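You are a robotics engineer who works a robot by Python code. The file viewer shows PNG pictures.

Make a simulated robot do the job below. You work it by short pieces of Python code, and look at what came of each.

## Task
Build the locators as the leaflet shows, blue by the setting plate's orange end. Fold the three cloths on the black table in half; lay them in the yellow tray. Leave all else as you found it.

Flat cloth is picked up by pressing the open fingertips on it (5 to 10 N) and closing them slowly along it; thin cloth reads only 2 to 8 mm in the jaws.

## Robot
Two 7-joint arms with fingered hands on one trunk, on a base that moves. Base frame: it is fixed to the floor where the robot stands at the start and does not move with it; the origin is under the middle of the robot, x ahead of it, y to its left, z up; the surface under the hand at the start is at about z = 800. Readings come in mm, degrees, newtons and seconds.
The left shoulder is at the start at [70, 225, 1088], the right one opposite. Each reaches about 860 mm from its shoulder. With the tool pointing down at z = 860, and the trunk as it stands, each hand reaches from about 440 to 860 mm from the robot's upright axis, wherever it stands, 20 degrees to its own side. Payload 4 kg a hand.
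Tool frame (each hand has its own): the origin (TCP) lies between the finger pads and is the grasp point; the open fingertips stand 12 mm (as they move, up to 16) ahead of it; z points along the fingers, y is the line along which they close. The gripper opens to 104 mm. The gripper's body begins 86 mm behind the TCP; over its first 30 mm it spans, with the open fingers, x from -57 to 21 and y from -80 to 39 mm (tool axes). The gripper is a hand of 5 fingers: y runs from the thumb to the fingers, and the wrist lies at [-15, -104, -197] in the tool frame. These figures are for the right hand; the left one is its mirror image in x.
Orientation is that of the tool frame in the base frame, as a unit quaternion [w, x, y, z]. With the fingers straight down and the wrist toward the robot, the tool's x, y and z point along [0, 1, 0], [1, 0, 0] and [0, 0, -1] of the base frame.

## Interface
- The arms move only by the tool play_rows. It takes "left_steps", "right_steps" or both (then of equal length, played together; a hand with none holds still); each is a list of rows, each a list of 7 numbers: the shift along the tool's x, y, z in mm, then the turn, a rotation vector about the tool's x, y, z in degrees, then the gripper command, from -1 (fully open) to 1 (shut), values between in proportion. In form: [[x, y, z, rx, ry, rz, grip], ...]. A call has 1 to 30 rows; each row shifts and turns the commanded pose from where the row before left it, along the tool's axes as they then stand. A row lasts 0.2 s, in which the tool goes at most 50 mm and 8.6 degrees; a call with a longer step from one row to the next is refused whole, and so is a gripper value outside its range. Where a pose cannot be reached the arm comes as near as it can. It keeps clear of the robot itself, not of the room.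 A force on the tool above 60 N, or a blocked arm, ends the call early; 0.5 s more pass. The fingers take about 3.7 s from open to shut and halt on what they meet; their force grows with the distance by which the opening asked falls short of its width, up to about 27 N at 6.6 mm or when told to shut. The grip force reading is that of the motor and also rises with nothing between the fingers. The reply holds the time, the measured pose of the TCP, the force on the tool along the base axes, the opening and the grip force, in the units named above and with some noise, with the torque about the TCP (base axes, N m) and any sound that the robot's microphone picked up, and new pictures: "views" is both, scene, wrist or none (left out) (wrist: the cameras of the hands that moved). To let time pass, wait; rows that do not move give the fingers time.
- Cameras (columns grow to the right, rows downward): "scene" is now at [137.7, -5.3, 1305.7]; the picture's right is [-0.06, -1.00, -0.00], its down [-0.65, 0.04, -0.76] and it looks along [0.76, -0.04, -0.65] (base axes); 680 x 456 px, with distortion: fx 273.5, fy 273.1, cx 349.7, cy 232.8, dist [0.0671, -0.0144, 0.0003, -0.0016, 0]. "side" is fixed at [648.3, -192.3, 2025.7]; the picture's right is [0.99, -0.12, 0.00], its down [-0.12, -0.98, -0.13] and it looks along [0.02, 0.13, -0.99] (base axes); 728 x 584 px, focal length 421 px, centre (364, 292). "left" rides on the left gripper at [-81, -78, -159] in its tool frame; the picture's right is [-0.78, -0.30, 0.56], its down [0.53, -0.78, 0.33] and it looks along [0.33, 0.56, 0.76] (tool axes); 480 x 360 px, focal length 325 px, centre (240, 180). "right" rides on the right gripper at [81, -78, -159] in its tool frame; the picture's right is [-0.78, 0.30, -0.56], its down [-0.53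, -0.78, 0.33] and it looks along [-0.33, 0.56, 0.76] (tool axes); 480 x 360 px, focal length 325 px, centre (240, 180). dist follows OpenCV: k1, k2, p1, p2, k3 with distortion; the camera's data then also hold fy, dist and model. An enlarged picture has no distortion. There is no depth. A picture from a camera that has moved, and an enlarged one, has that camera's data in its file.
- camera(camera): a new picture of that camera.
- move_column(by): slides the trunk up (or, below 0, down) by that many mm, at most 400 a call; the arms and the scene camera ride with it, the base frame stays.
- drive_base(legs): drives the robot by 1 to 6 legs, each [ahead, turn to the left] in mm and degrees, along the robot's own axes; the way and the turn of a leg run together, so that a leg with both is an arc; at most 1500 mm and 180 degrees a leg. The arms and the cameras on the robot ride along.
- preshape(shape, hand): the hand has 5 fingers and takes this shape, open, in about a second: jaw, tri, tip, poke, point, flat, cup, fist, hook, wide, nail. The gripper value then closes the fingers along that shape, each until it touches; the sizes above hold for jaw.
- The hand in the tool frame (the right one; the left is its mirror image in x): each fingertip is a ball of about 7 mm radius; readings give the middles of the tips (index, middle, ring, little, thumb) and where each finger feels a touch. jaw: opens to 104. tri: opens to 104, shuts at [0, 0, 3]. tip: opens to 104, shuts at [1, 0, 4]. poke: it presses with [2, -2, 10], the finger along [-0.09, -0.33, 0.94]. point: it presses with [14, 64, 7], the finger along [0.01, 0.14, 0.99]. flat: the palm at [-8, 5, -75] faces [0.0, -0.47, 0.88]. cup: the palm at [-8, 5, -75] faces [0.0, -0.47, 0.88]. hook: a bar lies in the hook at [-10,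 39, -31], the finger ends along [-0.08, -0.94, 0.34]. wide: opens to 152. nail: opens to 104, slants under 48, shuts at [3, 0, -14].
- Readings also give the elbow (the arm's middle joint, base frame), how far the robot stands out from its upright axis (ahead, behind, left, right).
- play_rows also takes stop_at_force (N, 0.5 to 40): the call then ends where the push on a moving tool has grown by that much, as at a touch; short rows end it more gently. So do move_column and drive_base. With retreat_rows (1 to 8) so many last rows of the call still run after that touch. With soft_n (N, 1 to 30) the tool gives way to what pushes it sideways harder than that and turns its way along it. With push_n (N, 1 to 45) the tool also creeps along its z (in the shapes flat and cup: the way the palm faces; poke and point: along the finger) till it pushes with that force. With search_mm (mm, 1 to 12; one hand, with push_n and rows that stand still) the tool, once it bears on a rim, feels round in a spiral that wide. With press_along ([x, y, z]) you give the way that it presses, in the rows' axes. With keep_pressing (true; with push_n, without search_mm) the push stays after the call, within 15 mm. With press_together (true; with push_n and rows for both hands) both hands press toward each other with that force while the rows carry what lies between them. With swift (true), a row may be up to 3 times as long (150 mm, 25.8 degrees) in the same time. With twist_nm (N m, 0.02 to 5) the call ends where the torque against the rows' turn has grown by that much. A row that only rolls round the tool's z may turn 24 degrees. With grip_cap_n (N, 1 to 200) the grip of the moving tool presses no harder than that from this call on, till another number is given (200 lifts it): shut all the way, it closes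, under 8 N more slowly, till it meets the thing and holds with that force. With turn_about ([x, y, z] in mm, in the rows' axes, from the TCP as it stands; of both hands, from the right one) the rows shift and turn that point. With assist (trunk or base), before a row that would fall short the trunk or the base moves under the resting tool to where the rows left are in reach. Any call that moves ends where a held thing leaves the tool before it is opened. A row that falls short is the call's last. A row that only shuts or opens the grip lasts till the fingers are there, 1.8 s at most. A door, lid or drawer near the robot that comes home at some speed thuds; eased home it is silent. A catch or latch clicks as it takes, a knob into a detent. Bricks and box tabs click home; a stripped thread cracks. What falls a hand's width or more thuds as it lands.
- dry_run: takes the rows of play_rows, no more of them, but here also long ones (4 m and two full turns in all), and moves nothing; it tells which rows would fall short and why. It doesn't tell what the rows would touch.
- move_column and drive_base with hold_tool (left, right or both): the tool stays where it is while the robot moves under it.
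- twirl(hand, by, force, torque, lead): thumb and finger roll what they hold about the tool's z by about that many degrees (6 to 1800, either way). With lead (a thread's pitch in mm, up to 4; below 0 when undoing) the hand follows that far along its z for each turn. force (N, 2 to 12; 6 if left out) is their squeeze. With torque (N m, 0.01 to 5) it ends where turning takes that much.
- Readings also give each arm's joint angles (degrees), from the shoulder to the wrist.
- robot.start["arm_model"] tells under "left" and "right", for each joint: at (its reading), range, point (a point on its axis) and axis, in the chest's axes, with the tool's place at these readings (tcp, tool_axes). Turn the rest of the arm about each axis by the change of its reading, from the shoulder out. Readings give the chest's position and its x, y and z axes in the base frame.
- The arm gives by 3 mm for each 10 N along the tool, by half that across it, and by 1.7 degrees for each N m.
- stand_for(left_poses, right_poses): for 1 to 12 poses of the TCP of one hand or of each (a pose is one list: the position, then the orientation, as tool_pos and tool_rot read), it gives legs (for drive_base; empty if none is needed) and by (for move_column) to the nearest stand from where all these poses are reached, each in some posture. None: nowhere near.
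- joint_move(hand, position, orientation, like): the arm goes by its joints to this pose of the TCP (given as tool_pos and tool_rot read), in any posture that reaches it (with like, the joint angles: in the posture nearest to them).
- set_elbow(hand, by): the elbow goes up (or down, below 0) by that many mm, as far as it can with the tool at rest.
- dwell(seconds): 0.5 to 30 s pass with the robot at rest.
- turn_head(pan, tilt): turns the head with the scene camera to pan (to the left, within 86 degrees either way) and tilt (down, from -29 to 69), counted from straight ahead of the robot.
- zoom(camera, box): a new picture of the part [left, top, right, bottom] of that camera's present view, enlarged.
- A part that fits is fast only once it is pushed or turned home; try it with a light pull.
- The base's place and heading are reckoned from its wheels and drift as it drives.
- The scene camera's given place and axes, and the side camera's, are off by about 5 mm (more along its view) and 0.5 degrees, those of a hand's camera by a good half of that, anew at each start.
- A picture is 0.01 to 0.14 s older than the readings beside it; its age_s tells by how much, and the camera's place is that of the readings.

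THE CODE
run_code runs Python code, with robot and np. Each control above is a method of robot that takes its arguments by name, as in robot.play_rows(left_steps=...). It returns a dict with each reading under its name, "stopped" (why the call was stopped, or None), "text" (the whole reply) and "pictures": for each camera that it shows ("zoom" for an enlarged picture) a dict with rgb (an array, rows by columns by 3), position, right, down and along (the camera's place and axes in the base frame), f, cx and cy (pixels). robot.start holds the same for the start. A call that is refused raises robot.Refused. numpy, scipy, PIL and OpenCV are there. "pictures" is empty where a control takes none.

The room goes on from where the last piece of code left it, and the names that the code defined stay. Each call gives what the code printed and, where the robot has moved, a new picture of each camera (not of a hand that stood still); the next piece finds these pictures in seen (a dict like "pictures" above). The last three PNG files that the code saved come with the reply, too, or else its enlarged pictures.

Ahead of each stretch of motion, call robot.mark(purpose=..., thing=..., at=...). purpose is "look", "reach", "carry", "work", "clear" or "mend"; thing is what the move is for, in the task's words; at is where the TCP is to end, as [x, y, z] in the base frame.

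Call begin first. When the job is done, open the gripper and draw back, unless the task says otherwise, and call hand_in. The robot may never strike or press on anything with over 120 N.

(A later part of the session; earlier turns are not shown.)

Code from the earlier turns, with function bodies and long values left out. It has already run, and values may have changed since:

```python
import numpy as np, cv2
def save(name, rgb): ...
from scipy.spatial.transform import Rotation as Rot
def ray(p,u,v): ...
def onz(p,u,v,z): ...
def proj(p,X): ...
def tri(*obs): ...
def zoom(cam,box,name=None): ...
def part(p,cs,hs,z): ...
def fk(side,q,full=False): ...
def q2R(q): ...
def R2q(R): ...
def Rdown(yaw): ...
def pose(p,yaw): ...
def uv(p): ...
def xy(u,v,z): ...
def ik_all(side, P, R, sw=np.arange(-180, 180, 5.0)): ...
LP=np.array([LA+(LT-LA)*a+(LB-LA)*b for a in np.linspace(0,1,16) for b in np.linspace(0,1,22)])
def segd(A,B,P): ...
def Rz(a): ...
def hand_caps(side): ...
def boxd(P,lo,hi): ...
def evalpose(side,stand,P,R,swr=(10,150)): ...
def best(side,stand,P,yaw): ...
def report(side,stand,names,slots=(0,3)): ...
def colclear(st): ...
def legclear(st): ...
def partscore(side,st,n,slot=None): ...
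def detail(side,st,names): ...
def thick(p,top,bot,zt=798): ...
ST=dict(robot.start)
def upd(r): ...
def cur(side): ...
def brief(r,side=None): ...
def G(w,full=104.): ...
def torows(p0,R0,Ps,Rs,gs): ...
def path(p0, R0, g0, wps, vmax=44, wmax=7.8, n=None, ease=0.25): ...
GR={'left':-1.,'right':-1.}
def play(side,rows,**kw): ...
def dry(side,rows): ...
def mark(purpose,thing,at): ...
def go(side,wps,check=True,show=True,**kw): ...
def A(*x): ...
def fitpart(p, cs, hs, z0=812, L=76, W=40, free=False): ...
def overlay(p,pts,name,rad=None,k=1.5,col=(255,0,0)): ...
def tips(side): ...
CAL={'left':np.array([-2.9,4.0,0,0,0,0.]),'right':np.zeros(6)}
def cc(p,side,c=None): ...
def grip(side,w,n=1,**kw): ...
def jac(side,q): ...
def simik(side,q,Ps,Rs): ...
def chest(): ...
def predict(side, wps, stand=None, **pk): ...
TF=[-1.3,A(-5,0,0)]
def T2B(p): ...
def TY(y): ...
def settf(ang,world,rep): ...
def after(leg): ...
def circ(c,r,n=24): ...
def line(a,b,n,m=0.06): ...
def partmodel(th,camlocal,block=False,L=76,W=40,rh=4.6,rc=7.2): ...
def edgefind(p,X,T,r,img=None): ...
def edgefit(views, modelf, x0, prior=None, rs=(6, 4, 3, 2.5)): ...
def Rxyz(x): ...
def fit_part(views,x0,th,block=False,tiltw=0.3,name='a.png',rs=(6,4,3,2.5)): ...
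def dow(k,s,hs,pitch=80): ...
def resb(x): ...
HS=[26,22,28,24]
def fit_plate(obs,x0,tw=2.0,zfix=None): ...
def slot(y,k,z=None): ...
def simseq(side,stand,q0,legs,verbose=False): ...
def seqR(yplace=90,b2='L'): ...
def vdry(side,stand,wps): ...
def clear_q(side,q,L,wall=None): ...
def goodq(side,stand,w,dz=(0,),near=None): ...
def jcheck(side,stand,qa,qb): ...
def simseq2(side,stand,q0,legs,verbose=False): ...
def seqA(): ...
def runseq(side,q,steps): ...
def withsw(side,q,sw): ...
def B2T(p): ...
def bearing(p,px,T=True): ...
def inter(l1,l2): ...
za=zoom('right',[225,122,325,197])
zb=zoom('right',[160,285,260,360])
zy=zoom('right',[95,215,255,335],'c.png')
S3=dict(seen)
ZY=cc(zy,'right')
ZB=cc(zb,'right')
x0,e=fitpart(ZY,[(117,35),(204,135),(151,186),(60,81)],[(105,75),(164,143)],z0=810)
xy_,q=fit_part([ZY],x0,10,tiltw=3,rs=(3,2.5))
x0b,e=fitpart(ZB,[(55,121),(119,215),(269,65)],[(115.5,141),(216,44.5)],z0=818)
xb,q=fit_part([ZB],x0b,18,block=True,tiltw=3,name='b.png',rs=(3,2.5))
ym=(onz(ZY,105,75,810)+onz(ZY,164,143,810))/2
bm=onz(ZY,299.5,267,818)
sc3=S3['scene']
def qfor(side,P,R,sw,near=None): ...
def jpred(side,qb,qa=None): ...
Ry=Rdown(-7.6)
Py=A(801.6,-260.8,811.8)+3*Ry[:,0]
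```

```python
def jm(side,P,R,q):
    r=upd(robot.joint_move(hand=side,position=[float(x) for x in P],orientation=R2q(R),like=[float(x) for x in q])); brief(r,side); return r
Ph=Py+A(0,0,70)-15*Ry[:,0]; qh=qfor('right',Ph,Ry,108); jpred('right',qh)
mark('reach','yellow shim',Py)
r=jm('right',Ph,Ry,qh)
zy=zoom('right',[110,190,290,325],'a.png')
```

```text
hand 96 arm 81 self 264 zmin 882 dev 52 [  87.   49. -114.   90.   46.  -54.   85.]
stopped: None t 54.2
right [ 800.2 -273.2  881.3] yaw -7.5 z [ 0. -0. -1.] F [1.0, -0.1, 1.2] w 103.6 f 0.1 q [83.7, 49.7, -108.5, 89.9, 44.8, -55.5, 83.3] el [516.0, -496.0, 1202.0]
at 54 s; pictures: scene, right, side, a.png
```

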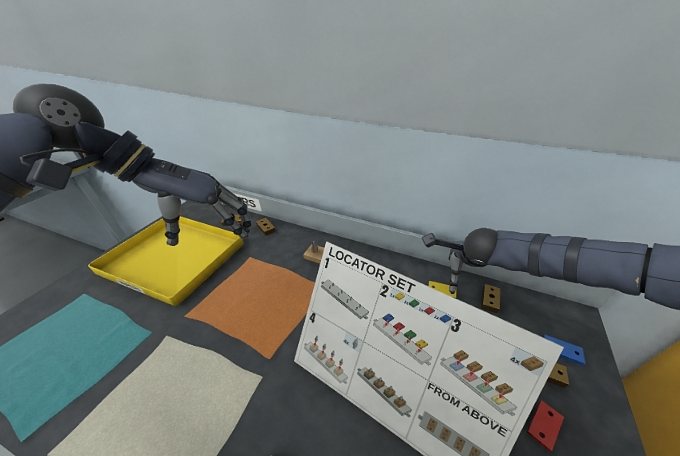

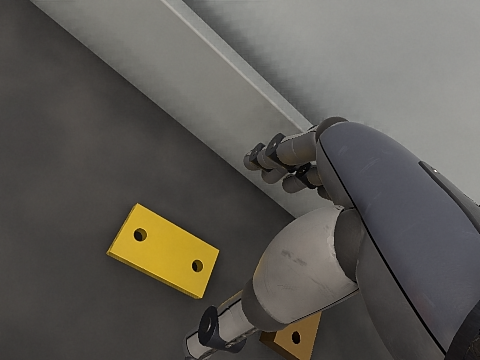

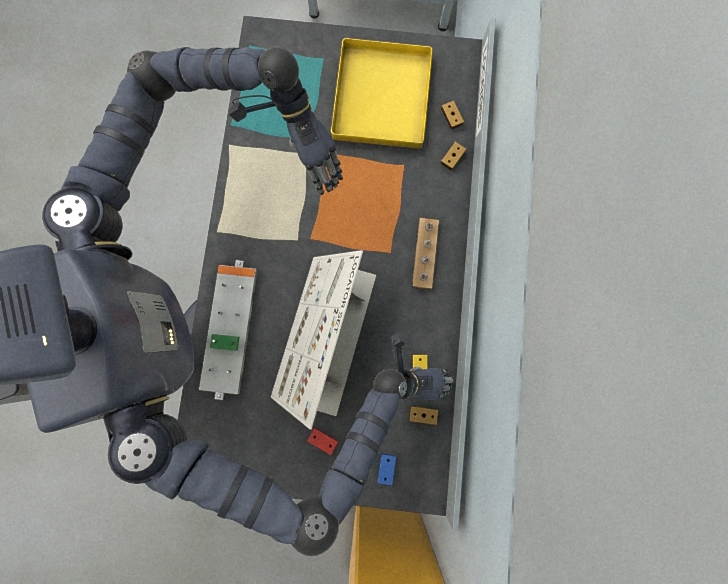

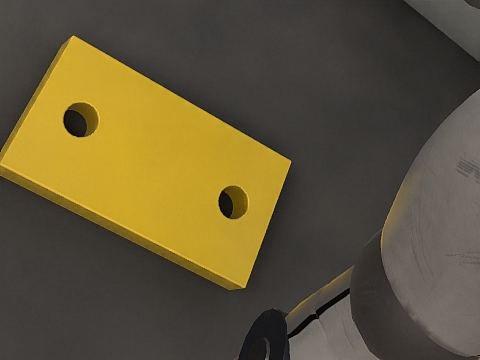

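```python
ZY=cc(zy,'right')
x,q=fit_part([ZY],xy_,10,tiltw=3,rs=(9,6,4,3,2.5),name=None); print(x,q)
def atz(p,x,z):
    o=np.array(p['position']);d=x[:3]-o;return o+d*(z-o[2])/d[2]
C=atz(ZY,x,810); print(C)
Ry=Rdown(x[3]+90); Py=A(C[0],C[1],812.2)+4*Ry[:,0]
mark('reach','yellow shim',Py)
r=go('right',[(Py+A(0,0,14),Ry,G(62)),(Py,Ry,G(56))],vmax=9)
zy=zoom('right',[150,160,330,310],'a.png')
```

```text
[ 800.43 -260.87  808.84  -97.46   -0.12   -0.01    4.71    9.32] (0.011157378684771834, 145, 145)
[ 800.08 -260.47  810.  ]
10 rows
stopped: None t 56.6
right [ 800.5 -255.6  812.4] yaw -7.5 z [-0.  0. -1.] F [0.6, -0.6, 1.3] w 55.7 f 0.2 q [76.5, 43.5, -109.8, 82.0, 39.5, -50.3, 89.2] el [527.0, -467.0, 1167.0]
at 57 s; pictures: scene, right, side, a.png
```

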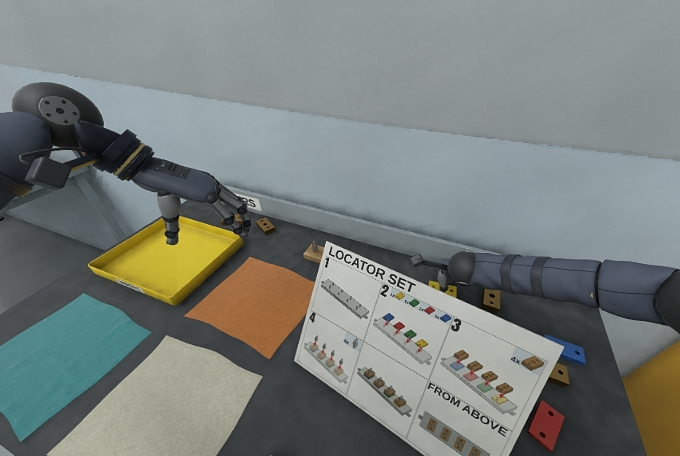

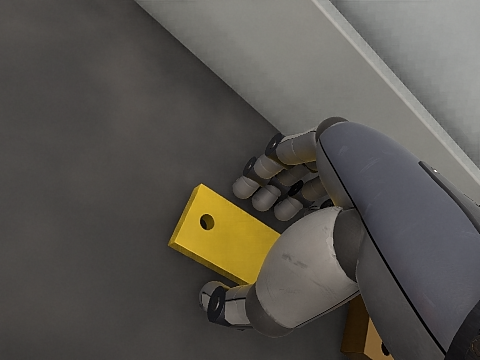

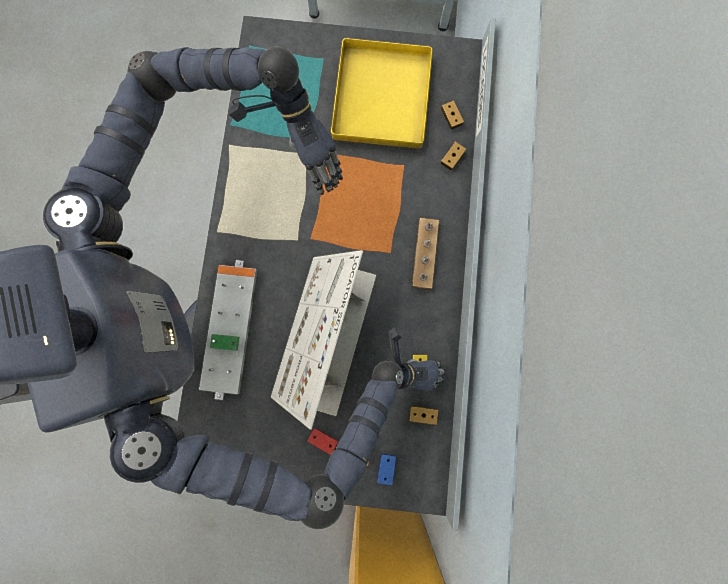

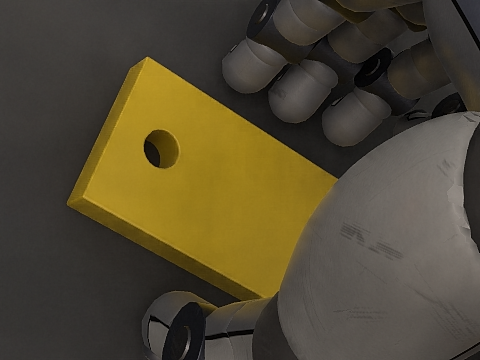

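```python
x2,q=fit_part([cc(zy,'right')],x,10,tiltw=3,rs=(9,6,4,3,2.5),name=None); print(x2,q,atz(cc(zy,'right'),x2,810))
r=grip('right',31,2); brief(r,'right'); print(ST['right_touch'])
def TW(u,v,z,yaw,g): return (T2B([u,v,z]),Rdown(TY(yaw)),g)
g=G(31); p,R=cur('right')
wps=[(p+A(0,0,22),R,g),TW(835,-130,880,5,g),TW(805,-300,890,10,g),TW(745,-345,895,22,g)]
cl=predict('right',wps)
if ST['right_finger_force']>8 and cl[:,:2].min()>30:
    mark('carry','yellow shim',T2B([283,-144,865]))
    r=go('right',wps); print(ST['right_touch'])
```

```text
[ 800.63 -261.13  808.09  -97.34    0.4     0.3     4.78    9.6 ] (0.02816650108360946, 109, 114) [ 799.82 -260.01  810.  ]
stopped: None t 58.1
right [ 800.6 -255.8  813.3] yaw -7.5 z [ 0.  0. -1.] F [1.0, -0.4, 2.3] w 33.7 f 14.6 q [76.6, 43.5, -109.9, 82.0, 39.5, -50.5, 89.1] el [527.0, -467.0, 1167.0]
[[5.4, 21.9, 4.2], [-10.7, 20.9, 3.4], [-26.9, 19.4, 2.4], None, [0.9, -18.2, 2.6]]
rows 10 hand clr 60 arm clr 57 jointmargin 32 err 0 elbowz 1178 q [  88.   98. -114.  110.   60.  -31.   33.] el [ 292. -642. 1225.]
10 rows
stopped: None t 60.6
right [ 649.9 -498.7  895.7] yaw 9.0 z [-0. -0. -1.] F [1.4, -0.2, 0.3] w 35.0 f 16.5 q [89.3, 97.8, -115.4, 110.0, 58.9, -32.1, 33.8] el [292.0, -643.0, 1224.0]
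[[6.7, 22.1, 3.6], [-9.7, 21.5, 4.7], [-29.8, 21.6, 6.7], None, [0.8, -19.6, 3.8]]
at 61 s; pictures: scene, right, side
```

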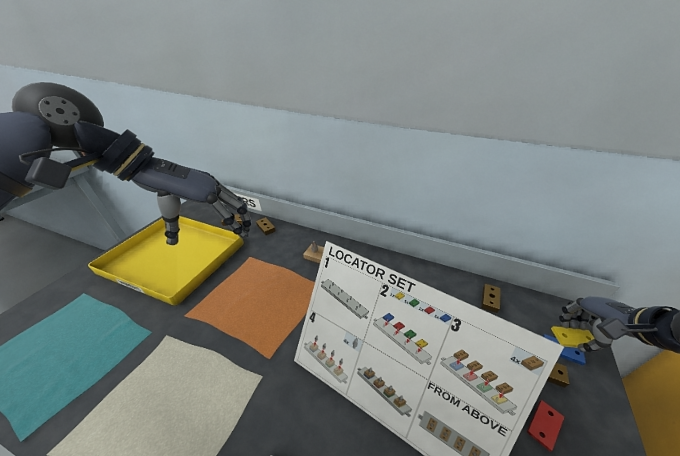

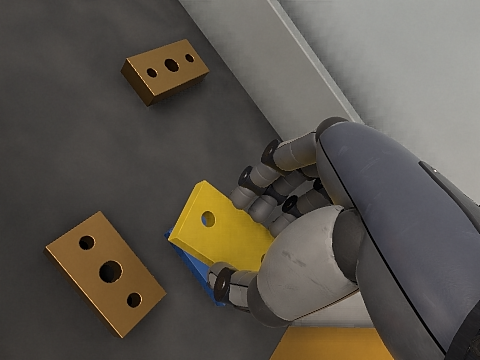

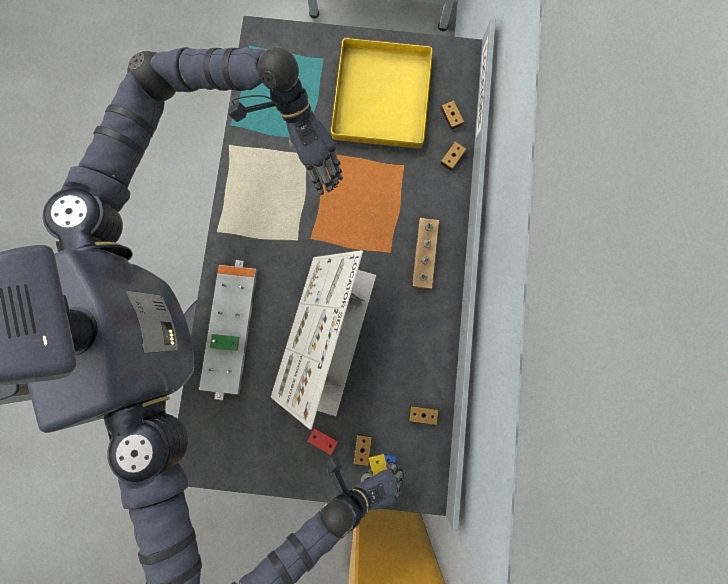

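```python
def inhand(side,zp,Pt,Rt0,th,block=False,name='a.png',tiltw=0.02,rs=(9,6,4,3,2.5)):
    # Pt: top centre in tool frame; Rt0: yaw of long axis rel. tool yaw
    p,R=cur(side); yaw=np.degrees(np.arctan2(R[1,1],R[0,1]))
    x,q=fit_part([cc(zp,side)],list(p+R@Pt)+[yaw+Rt0],th,block=block,tiltw=tiltw,name=name,rs=rs)
    Rp=R.T@Rxyz(x); print('inhand',R.T@(x[:3]-p),'normal',Rp[:,2].round(3),'axis',Rp[:,0].round(3),x,q); return x
zy=zoom('right',[150,160,310,300])
x=inhand('right',zy,A(-4,1,2),-90,9.5,rs=(16,12,9,6,4,3,2.5))
zs_=zoom('scene',[535,290,625,360],'b.png')
print(ST['right_fingertips'])
```

```text
inhand [-4.7   0.95  5.16] normal [-0.11  0.01 -0.99] axis [-0.99 -0.03  0.1 ] [ 651.57 -503.22  890.56  -82.68   -0.55    5.81    4.76    9.18] (0.209871014576072, 106, 116)
[[5.8, 26.3, 4.3], [-11.1, 25.7, 3.8], [-26.7, 22.0, 0.3], [-43.6, 23.1, -11.4], [-0.1, -23.2, 3.1]]
at 61 s; pictures: a.png, b.png
```

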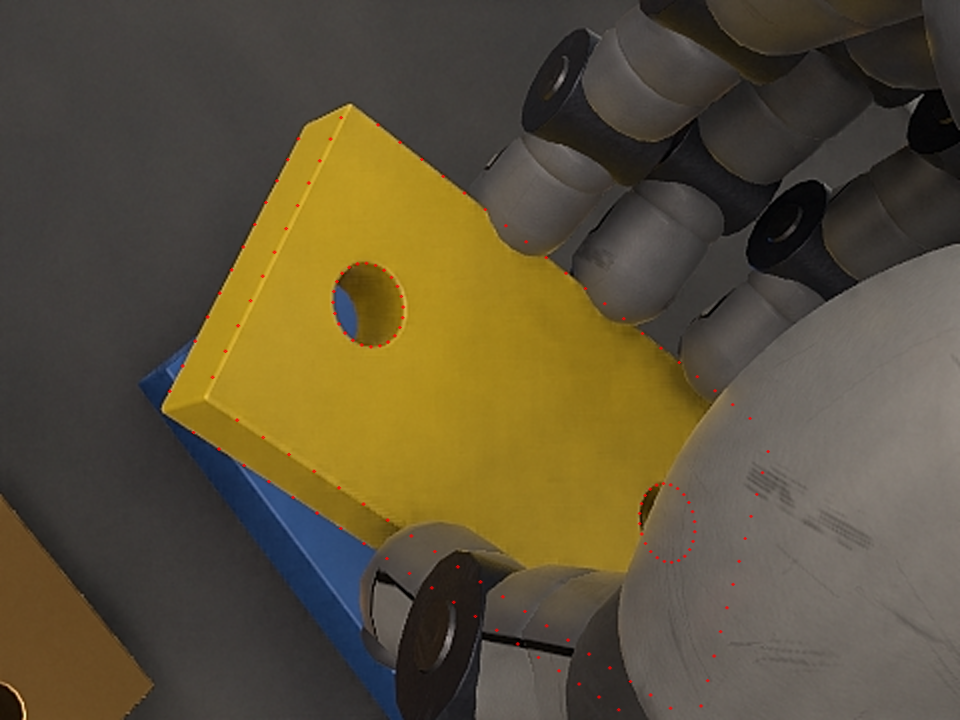

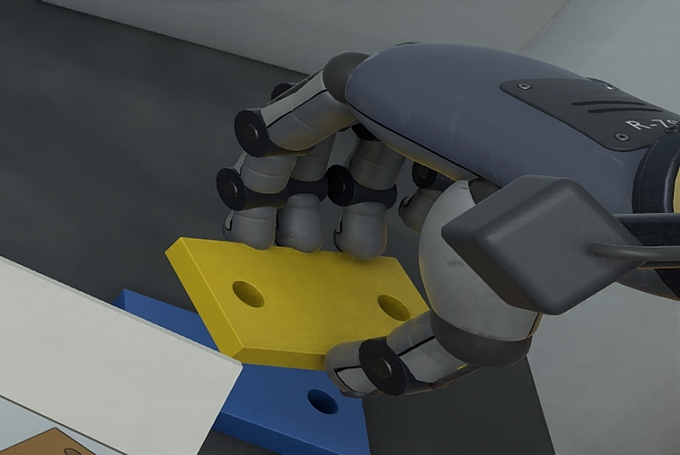

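```python
r=upd(robot.drive_base(legs=[[-250,0]])); brief(r,'right'); print(ST['right_touch'])
print('stand',B2T(ST['chest position']), ST['robot x, y, heading'][2]+13.1-TF[0])
def tilty(R,a): return R@Rot.from_rotvec([0,a,0],degrees=True).as_matrix()
Rt=tilty(Rdown(TY(90)),-5.5); print('shim normal then',Rt@A(-0.1,0.0,-0.995))
```

```text
stopped: None t 62.9
right [ 401.3 -560.2  895.4] yaw 9.0 z [ 0. -0. -1.] F [0.5, -0.9, -0.8] w 35.2 f 16.5 q [89.1, 97.7, -115.4, 109.8, 59.3, -31.6, 33.1] el [43.0, -701.0, 1225.0]
[[5.4, 21.5, 4.7], [-10.4, 21.1, 4.8], [-29.9, 20.4, 6.4], None, [0.0, -18.8, 3.7]]
stand [ -85.29 -198.15 1232.6 ] 25.999999999999996
shim normal then [ 0. -0.  1.]
at 63 s; pictures: scene, right, left, side
```

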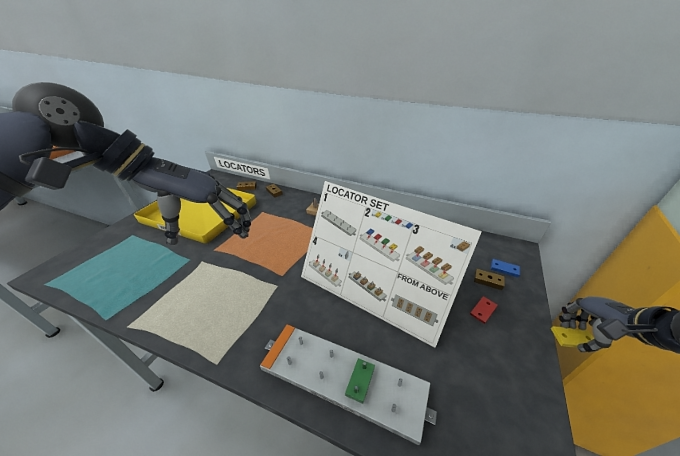

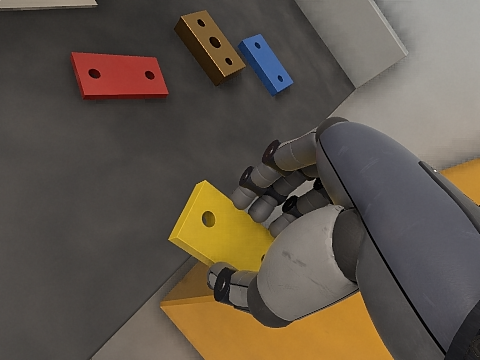

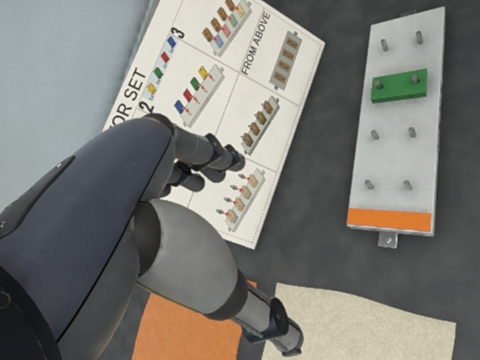

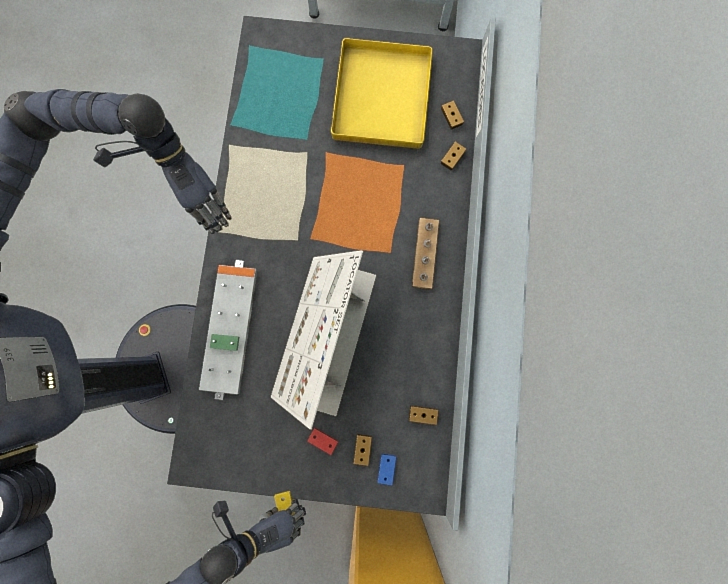

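```python
pl1=zoom('left',[330,15,480,205],'a.png')
ps1=zoom('scene',[270,325,420,425],'b.png')
pr1=zoom('right',[60,0,300,140],'c.png')
```

```text
at 63 s; pictures: a.png, b.png, c.png
```

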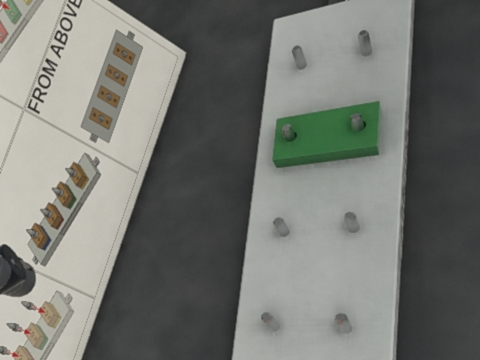

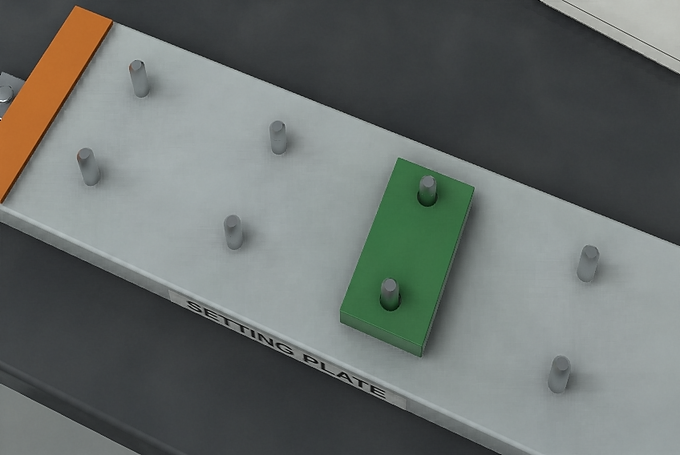

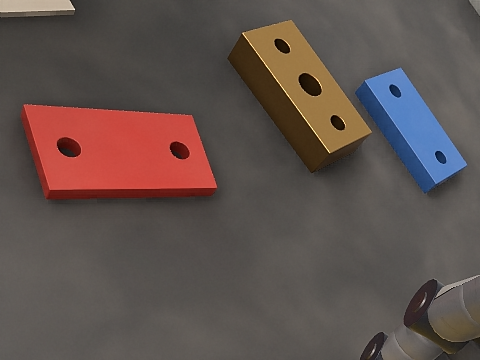

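```python
PL=cc(pl1,'left')
obsS=[(ps1,0,1,137,65),(ps1,0,-1,86,153.5),(ps1,1,1,278,126),(ps1,1,-1,233,220.5),(ps1,2,1,428,181.5),(ps1,2,-1,390,284.5),(ps1,3,1,591,251),(ps1,3,-1,562,361.5)]
yS,e=fit_plate(obsS,[270,-87,820,-13]); print(yS,e)
yL,e=fit_plate([(PL,3,1,296,48),(PL,3,-1,364,33),(PL,2,1,286,128),(PL,2,-1,355,117),(PL,1,1,278,222),(PL,1,-1,349,216),(PL,0,1,266,317),(PL,0,-1,341,318)],[270,-87,820,-13],zfix=820); print(yL,e)
PR=cc(pr1,'right'); PP={}
for n,cs,hs,z in [('red',[(23,104),(192,115),(217,187),(49,190)],[(68.5,147),(179,150.5)],808),('b1',[(242,33),(292,20),(371,131),(329,152)],[(282,45.5),(337.5,122.5)],820),('blue',[(365,79),(401,68),(467,164),(435,184)],[(395,91),(440.5,157.5)],812)]:
    x,e=fitpart(PR,cs,hs,z0=z); PP[n]=np.r_[atz(PR,x,z),x[3]]; print(n,x,e,PP[n])
yP=yL.copy(); yP[:2]=(yS[:2]+yL[:2])/2; yP[3]=(yS[3]+yL[3])/2; yP[4:]=0; yP[2]=820
settf(yP[3]+13.1,xy(283,-24,0),(yP[0],yP[1],0)); print(TF,T2B([587,-308,808]),T2B([773,-363,808]))
Rt=tilty(Rdown(yP[3]+90-1.5),-5.5); S_=slot(yP,3); Pt=A(S_[0],S_[1],875)-Rt@A(-4,1,4)
g=G(31)
wps=[TW(400,-300,885,58,g),(Pt,Rt,g)]
cl=predict('right',wps)
mark('carry','yellow shim',Pt)
r=go('right',wps); print(ST['right_touch'])
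```

```text
[267.05 -86.99 815.74 -12.52  -0.08   0.11] 0.739008375805497
[269.19 -81.02 820.33 -13.36  -0.3    0.02] 0.871524485593568
red [ 505.54 -427.54  807.13  -35.47] 0.7101032528489384 [ 504.84 -427.77  808.    -35.47]
b1 [ 617.64 -461.45  817.12 -104.18] 0.6604762639182695 [ 613.88 -461.83  820.   -104.18]
blue [ 675.59 -522.4   811.1  -106.13] 1.1688685562028809 [ 674.23 -522.29  812.   -106.13]
[np.float64(0.1627415920360029), array([-2.32,  2.75,  0.  ])] [ 500.82 -428.86  808.  ] [ 669.79 -524.1   808.  ]
rows 11 hand clr 36 arm clr 210 jointmargin 8 err 0 elbowz 1187 q [  79.   56. -117.  136.   30.  -42.   39.] el [ 240. -589. 1187.]
11 rows
stopped: None t 65.6
right [ 237.1 -200.2  878.2] yaw 75.5 z [ 0.09 -0.02 -1.  ] F [2.1, -1.0, -0.4] w 35.0 f 17.0 q [77.7, 56.7, -115.2, 136.4, 30.3, -42.0, 38.3] el [239.0, -591.0, 1183.0]
[[5.5, 21.5, 4.1], [-10.5, 21.3, 4.9], [-29.9, 21.2, 8.4], None, [-0.2, -18.7, 4.5]]
at 66 s; pictures: scene, right, side
```

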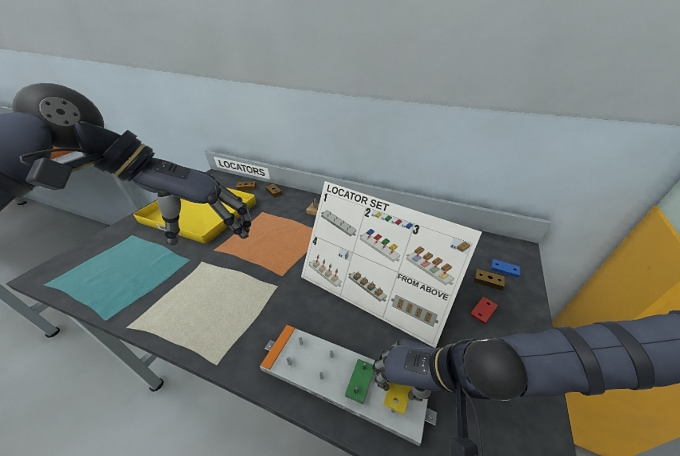

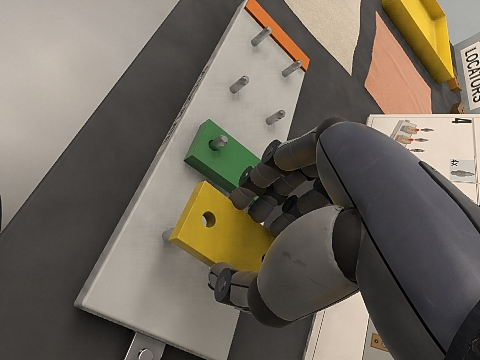

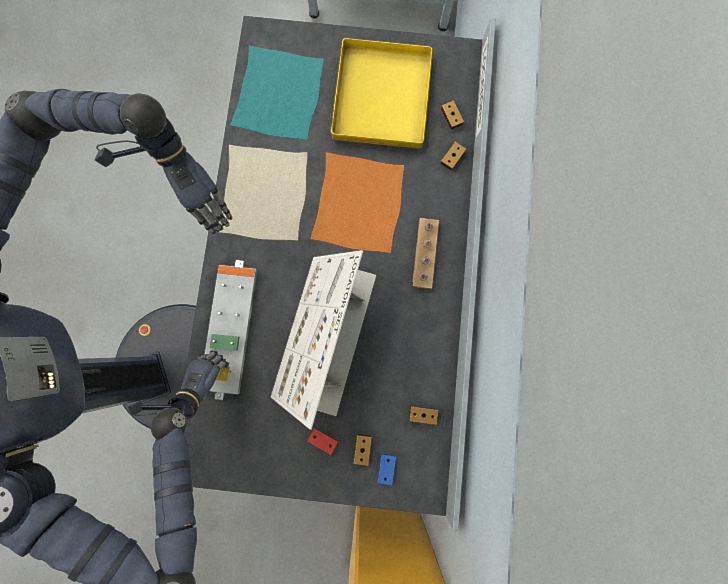

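```python
h2=zoom('right',[190,15,330,160],'b.png')
h1=zoom('right',[150,160,310,300])
xh=inhand('right',h1,A(-4.7,1,5.2),-91.5,9.3,rs=(9,6,4,3,2.5))
h7=zoom('scene',[335,350,445,430],'c.png')
```

```text
inhand [-4.67  1.41  5.18] normal [-0.11  0.01 -0.99] axis [-0.99 -0.03  0.11] [ 242.42 -200.11  873.48  -15.96   -0.63    0.89    4.8     9.32] (0.23122393473194483, 110, 117)
at 66 s; pictures: b.png, a.png, c.png
```

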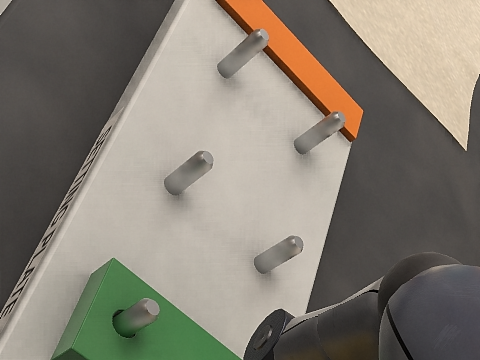

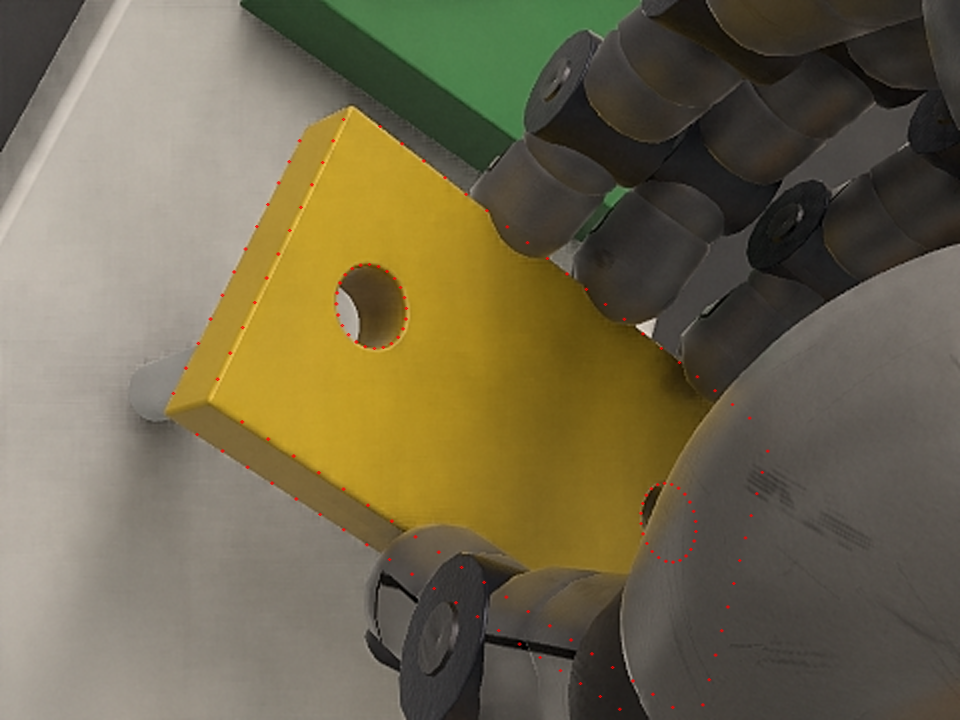

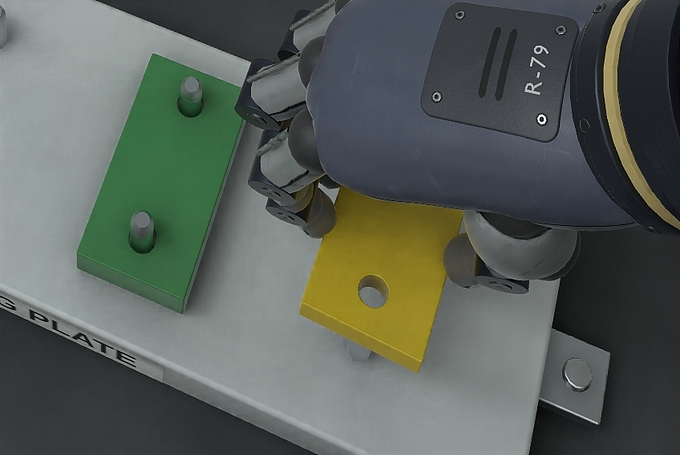

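```python
COV=[0,0,14,0]
def dowmodel(y,p,which,y0):
    R0=Rxyz(y0); cl=R0.T@(p['position']-y0[:3]); E=[]
    for k,s in which:
        t=dow(k,s,HS); b=t*[1,1,0]; d=(cl-b)*[1,1,0]; D=np.linalg.norm(d); d/=D; n=A(-d[1],d[0],0)
        E.append(circ(t,2.65,12))
        for sg in (-1,1):
            o=4*(sg*n*np.sqrt(1-(4/D)**2)+d*4/D); E.append(line(b+o+A(0,0,COV[k]+1),t+o-A(0,0,2.5),6))
        if COV[k]==0:
            X,T=circ(b,4,16); m=(X-b)@d>1; E.append((X[m],T[m]))
    X=np.vstack([e[0] for e in E]);T=np.vstack([e[1] for e in E]); R=Rxyz(y); return X@R.T+y[:3],T@R.T
def fit_dow(vw,y0,tw=2.0,name=None,rs=(5,3.5,2.5,2),zw=0):
    y0=np.array(y0,float); W={id(p):w for p,w in vw}
    y,q=edgefit([p for p,w in vw],lambda y,p:dowmodel(y,p,W[id(p)],y0),y0,prior=lambda y:np.array([y[4]*tw,y[5]*tw,(y[2]-820)*zw]),rs=rs)
    if name: overlay(vw[0][0],dowmodel(y,vw[0][0],vw[0][1],y0)[0],name,k=2,rad=0.1)
    return y,q
def register(p,y,yref):
    M=Rxyz(yref)@Rxyz(y).T; q=dict(p); q['position']=M@(p['position']-y[:3])+yref[:3]
    for k in ('right','down','along'): q[k]=M@p[k]
    return q
H1,H2=cc(h1,'right'),cc(h2,'right')
y0,e=fit_plate([(H2,0,-1,263,35),(H2,0,1,339,117),(H2,1,-1,207,157),(H2,1,1,297,242),(H2,2,-1,152,307)],yP); print(y0,e)
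yH,q=fit_dow([(H2,[(0,1),(0,-1),(1,1),(1,-1),(2,-1)]),(H1,[(3,-1)])],y0,name='a.png'); print(yH,q,slot(yH,3))
ALL=[(k,s) for k in range(4) for s in (1,-1)]
yS,q=fit_dow([(ps1,ALL)],yS,name='b.png'); print(yS,q)
H7=register(h7,yS,yH)
xj,q=fit_part([H7,H1],xh,9.3,tiltw=0.02,name='c.png',rs=(9,6,4,3,2.5)); print(xj,q)
print('hand only',xh,'\nneed',slot(yH,3)-xh[:3],slot(yH,3)-xj[:3],yH[3]-xh[3],yH[3]-xj[3])
```

```text
[271.07 -81.97 818.82 -12.85   0.04   0.12] 0.39731756698927256
[270.89 -82.59 819.77 -12.89   0.13  -0.18] (0.07156953837706183, 166, 172) [ 244.03 -199.6   843.5 ]
[265.58 -86.83 819.08 -12.65  -0.34   0.4 ] (0.21313891922201111, 219, 236)
[ 241.98 -200.22  873.96  -15.75   -0.87    1.2     4.79    9.03] (0.27323656751809283, 183, 201)
hand only [ 242.42 -200.11  873.48  -15.96   -0.63    0.89    4.8     9.32] 
need [  1.61   0.51 -29.98] [  2.05   0.63 -30.46] 3.071633990741786 2.8572625496503132
at 66 s; pictures: a.png, b.png, c.png
```

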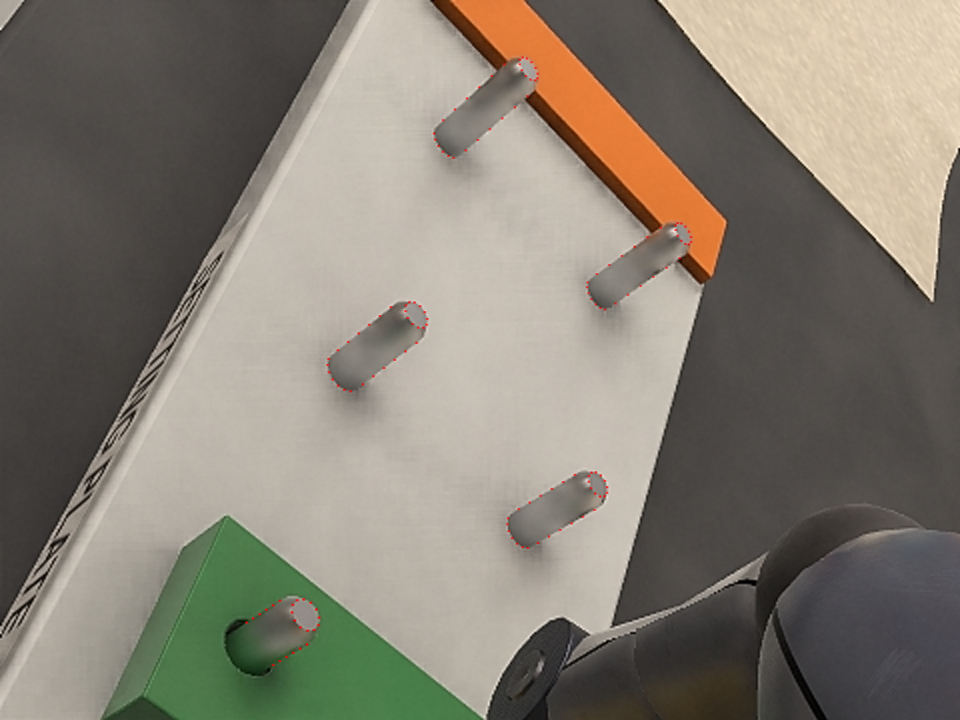

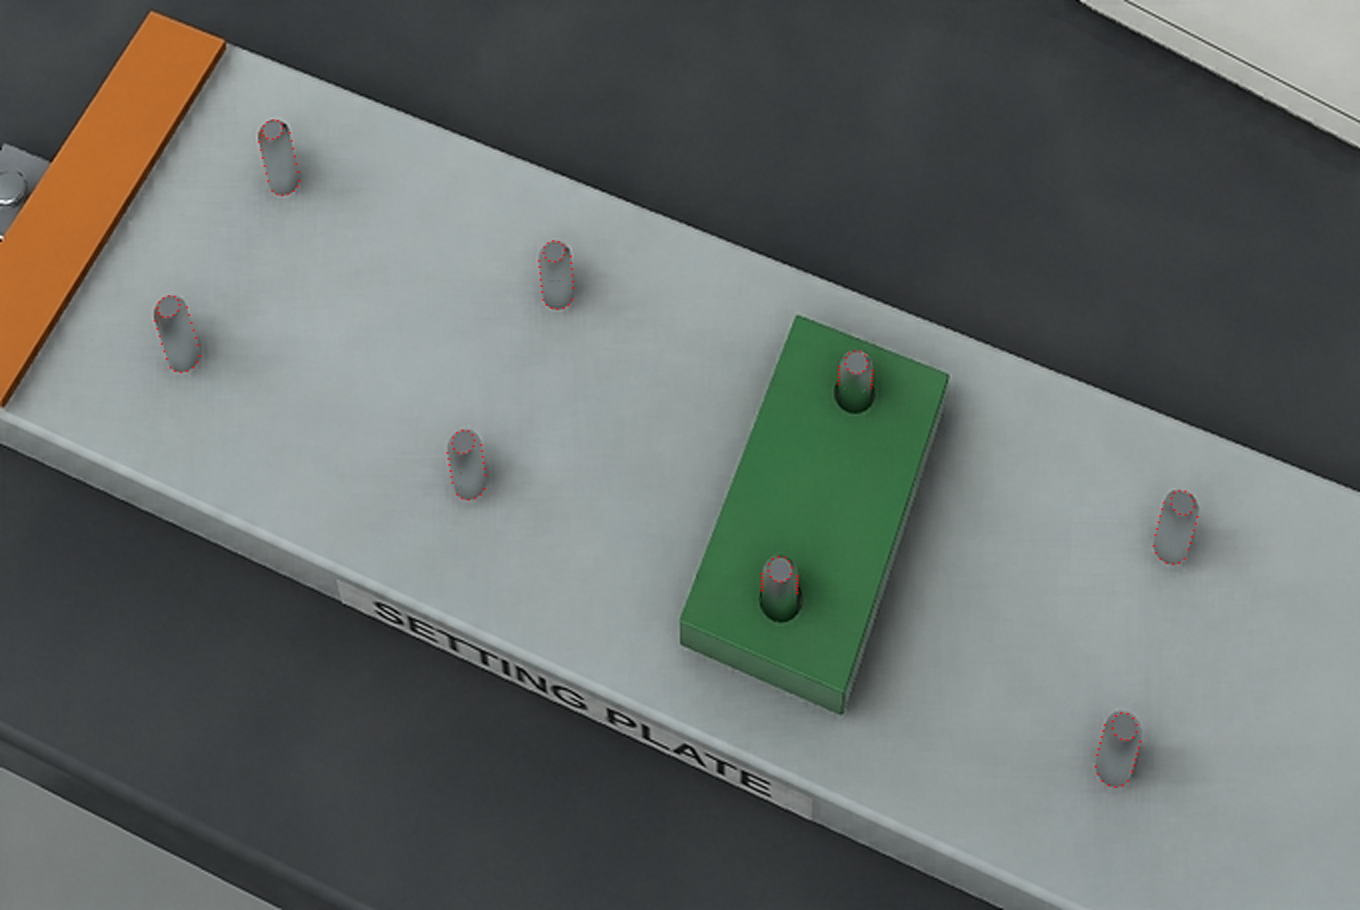

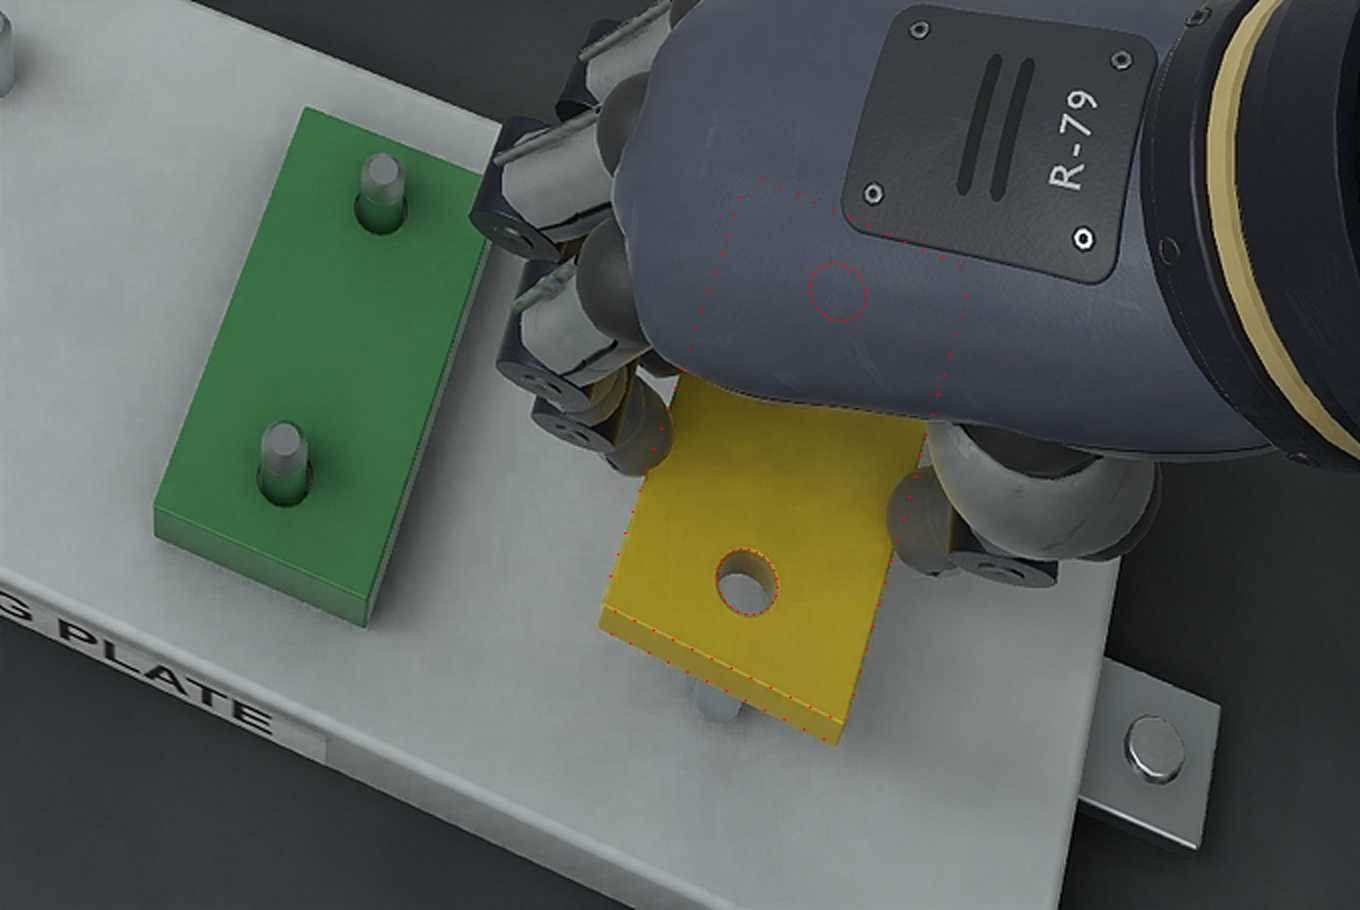

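```python
def tool_for(side,x,y,k,ztop):
    p,R=cur(side); Rp=Rxyz(x); yaw=y[3]+180*np.round((x[3]-y[3])/180); M=Rz(yaw)@Rp.T
    S_=slot(y,k); return M@(p-x[:3])+A(S_[0],S_[1],ztop), M@R
def insert(side,x,y,k,th,zseat,g,thing,over=2.0,f=9,gap=5):
    P1,R1=tool_for(side,x,y,k,820+HS[k]+th+gap); P2,_=tool_for(side,x,y,k,zseat+th)
    mark('work',thing,P2)
    r=go(side,[(P1,R1,g),(P1-A(0,0,gap+2),R1,g),(P2-A(0,0,over),R1,g)],vmax=4.5,wmax=1.5,stop_at_force=f)
    print('seat expected',P2,'got',cur(side)[0]-P2, ST[side+'_touch']); return r
r=insert('right',xj,yH,3,10,820,G(31),'yellow shim')
h1=zoom('right',[150,160,310,300],'a.png'); h7=zoom('scene',[335,350,445,430],'b.png')
```

```text
12 rows
stopped: None t 68.4
right [ 239.4 -200.   833.4] yaw 78.3 z [ 0.12 -0.01 -0.99] F [-0.4, -0.9, 2.3] w 35.2 f 16.6 q [70.4, 55.1, -115.5, 130.3, 22.6, -37.2, 36.9] el [237.0, -585.0, 1157.0]
seat expected [ 239.05 -199.86  834.13] got [ 0.35 -0.14 -0.73] [[7.1, 22.1, 4.5], [-10.3, 21.2, 5.4], [-29.6, 21.4, 8.0], None, [0.6, -19.5, 2.9]]
at 68 s; pictures: scene, right, side, a.png, b.png
```

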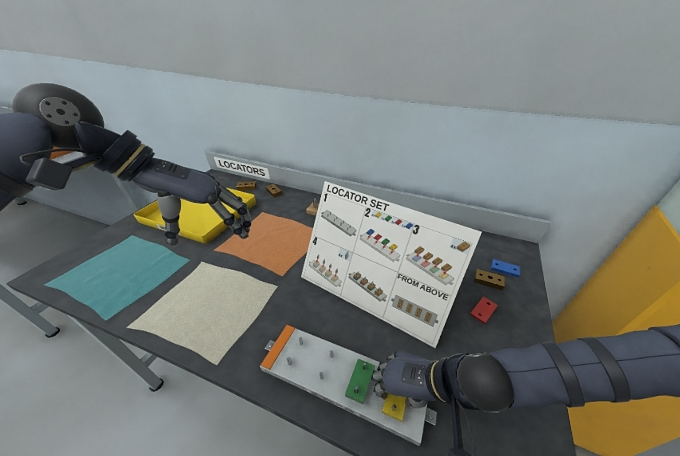

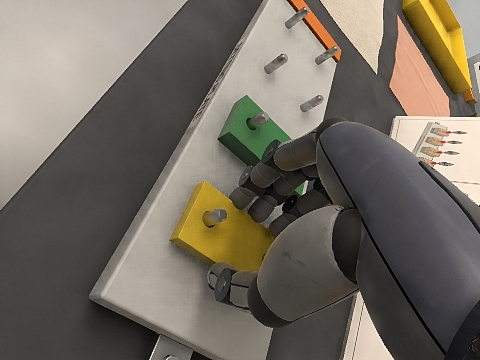

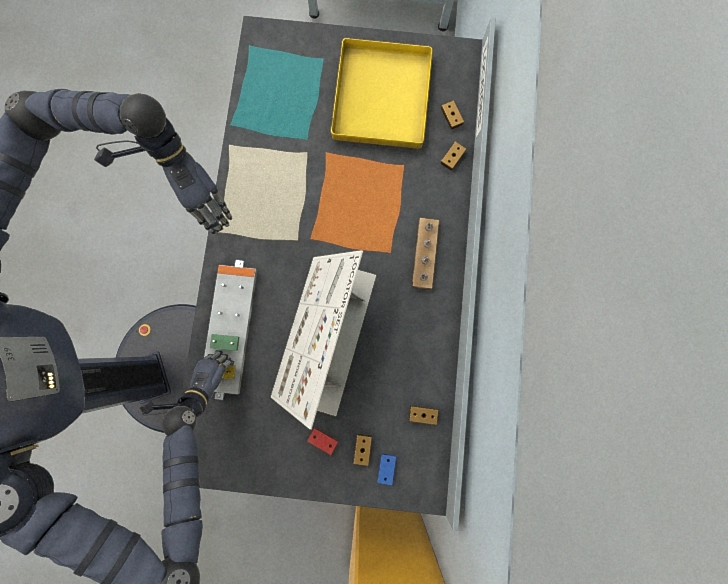

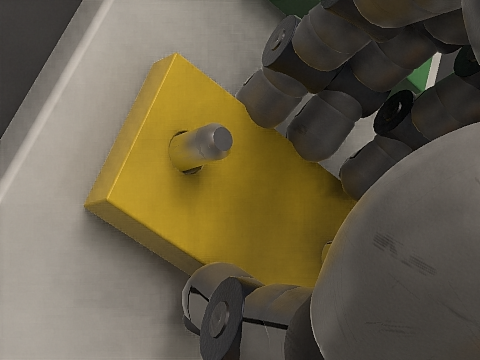

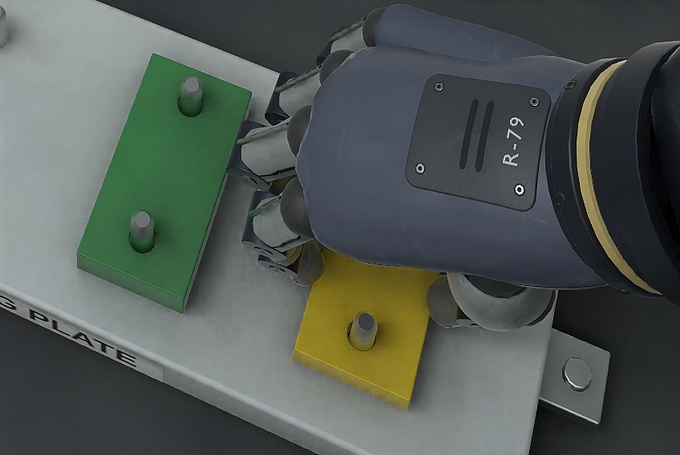

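```python
p,R=cur('right')
mark('clear','yellow shim',p+A(0,0,45))
r=play('right',[[0,0,0,0,0,0,G(52)]])
Rb_=Rdown(PP['blue'][3]+90); Pb=A(PP['blue'][0],PP['blue'][1],812.2)+2*Rb_[:,0]
g=G(60)
wps=[(p+A(0,0,38),R,G(54)),TW(400,-300,880,60,g),TW(570,-395,885,22,g),(Pb+A(0,0,62)-18*Rb_[:,0]-8*Rb_[:,1],Rb_,G(70))]
cl=predict('right',wps); cl2=predict('right',wps+[(Pb,Rb_,g)])
mark('reach','blue shim',Pb)
r=go('right',wps)
if r and not r['stopped']:
    r=upd(robot.preshape(shape='tri',hand='right')); GR['right']=-1; print(r['right_fingertips'],r['right_gripper_width'])
    zy=zoom('right',[90,170,270,320],'a.png'); h7=zoom('scene',[335,350,445,430],'b.png')
```

```text
rows 20 hand clr 37 arm clr 128 jointmargin 8 err 0 elbowz 1170 q [  81.   48. -111.   46.   79.  -35.   43.] el [ 272. -547. 1190.]
rows 22 hand clr 37 arm clr 106 jointmargin 8 err 0 elbowz 1138 q [  71.   36. -107.   26.   89.  -30.   31.] el [ 288. -490. 1138.]
20 rows
stopped: None t 74.5
right [ 662.6 -534.9  872.9] yaw -16.0 z [-0.  0. -1.] F [1.3, -1.3, 1.2] w 68.4 f 0.1 q [80.9, 47.6, -110.4, 45.6, 79.2, -35.1, 42.3] el [272.0, -547.0, 1189.0]
[[8.3, 58.0, 2.7], [-9.0, 58.3, 3.6], [-24.8, -6.5, -52.2], [-36.2, -9.7, -57.5], [1.2, -58.8, 1.9]] 99.0
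at 75 s; pictures: scene, right, side, a.png, b.png
```

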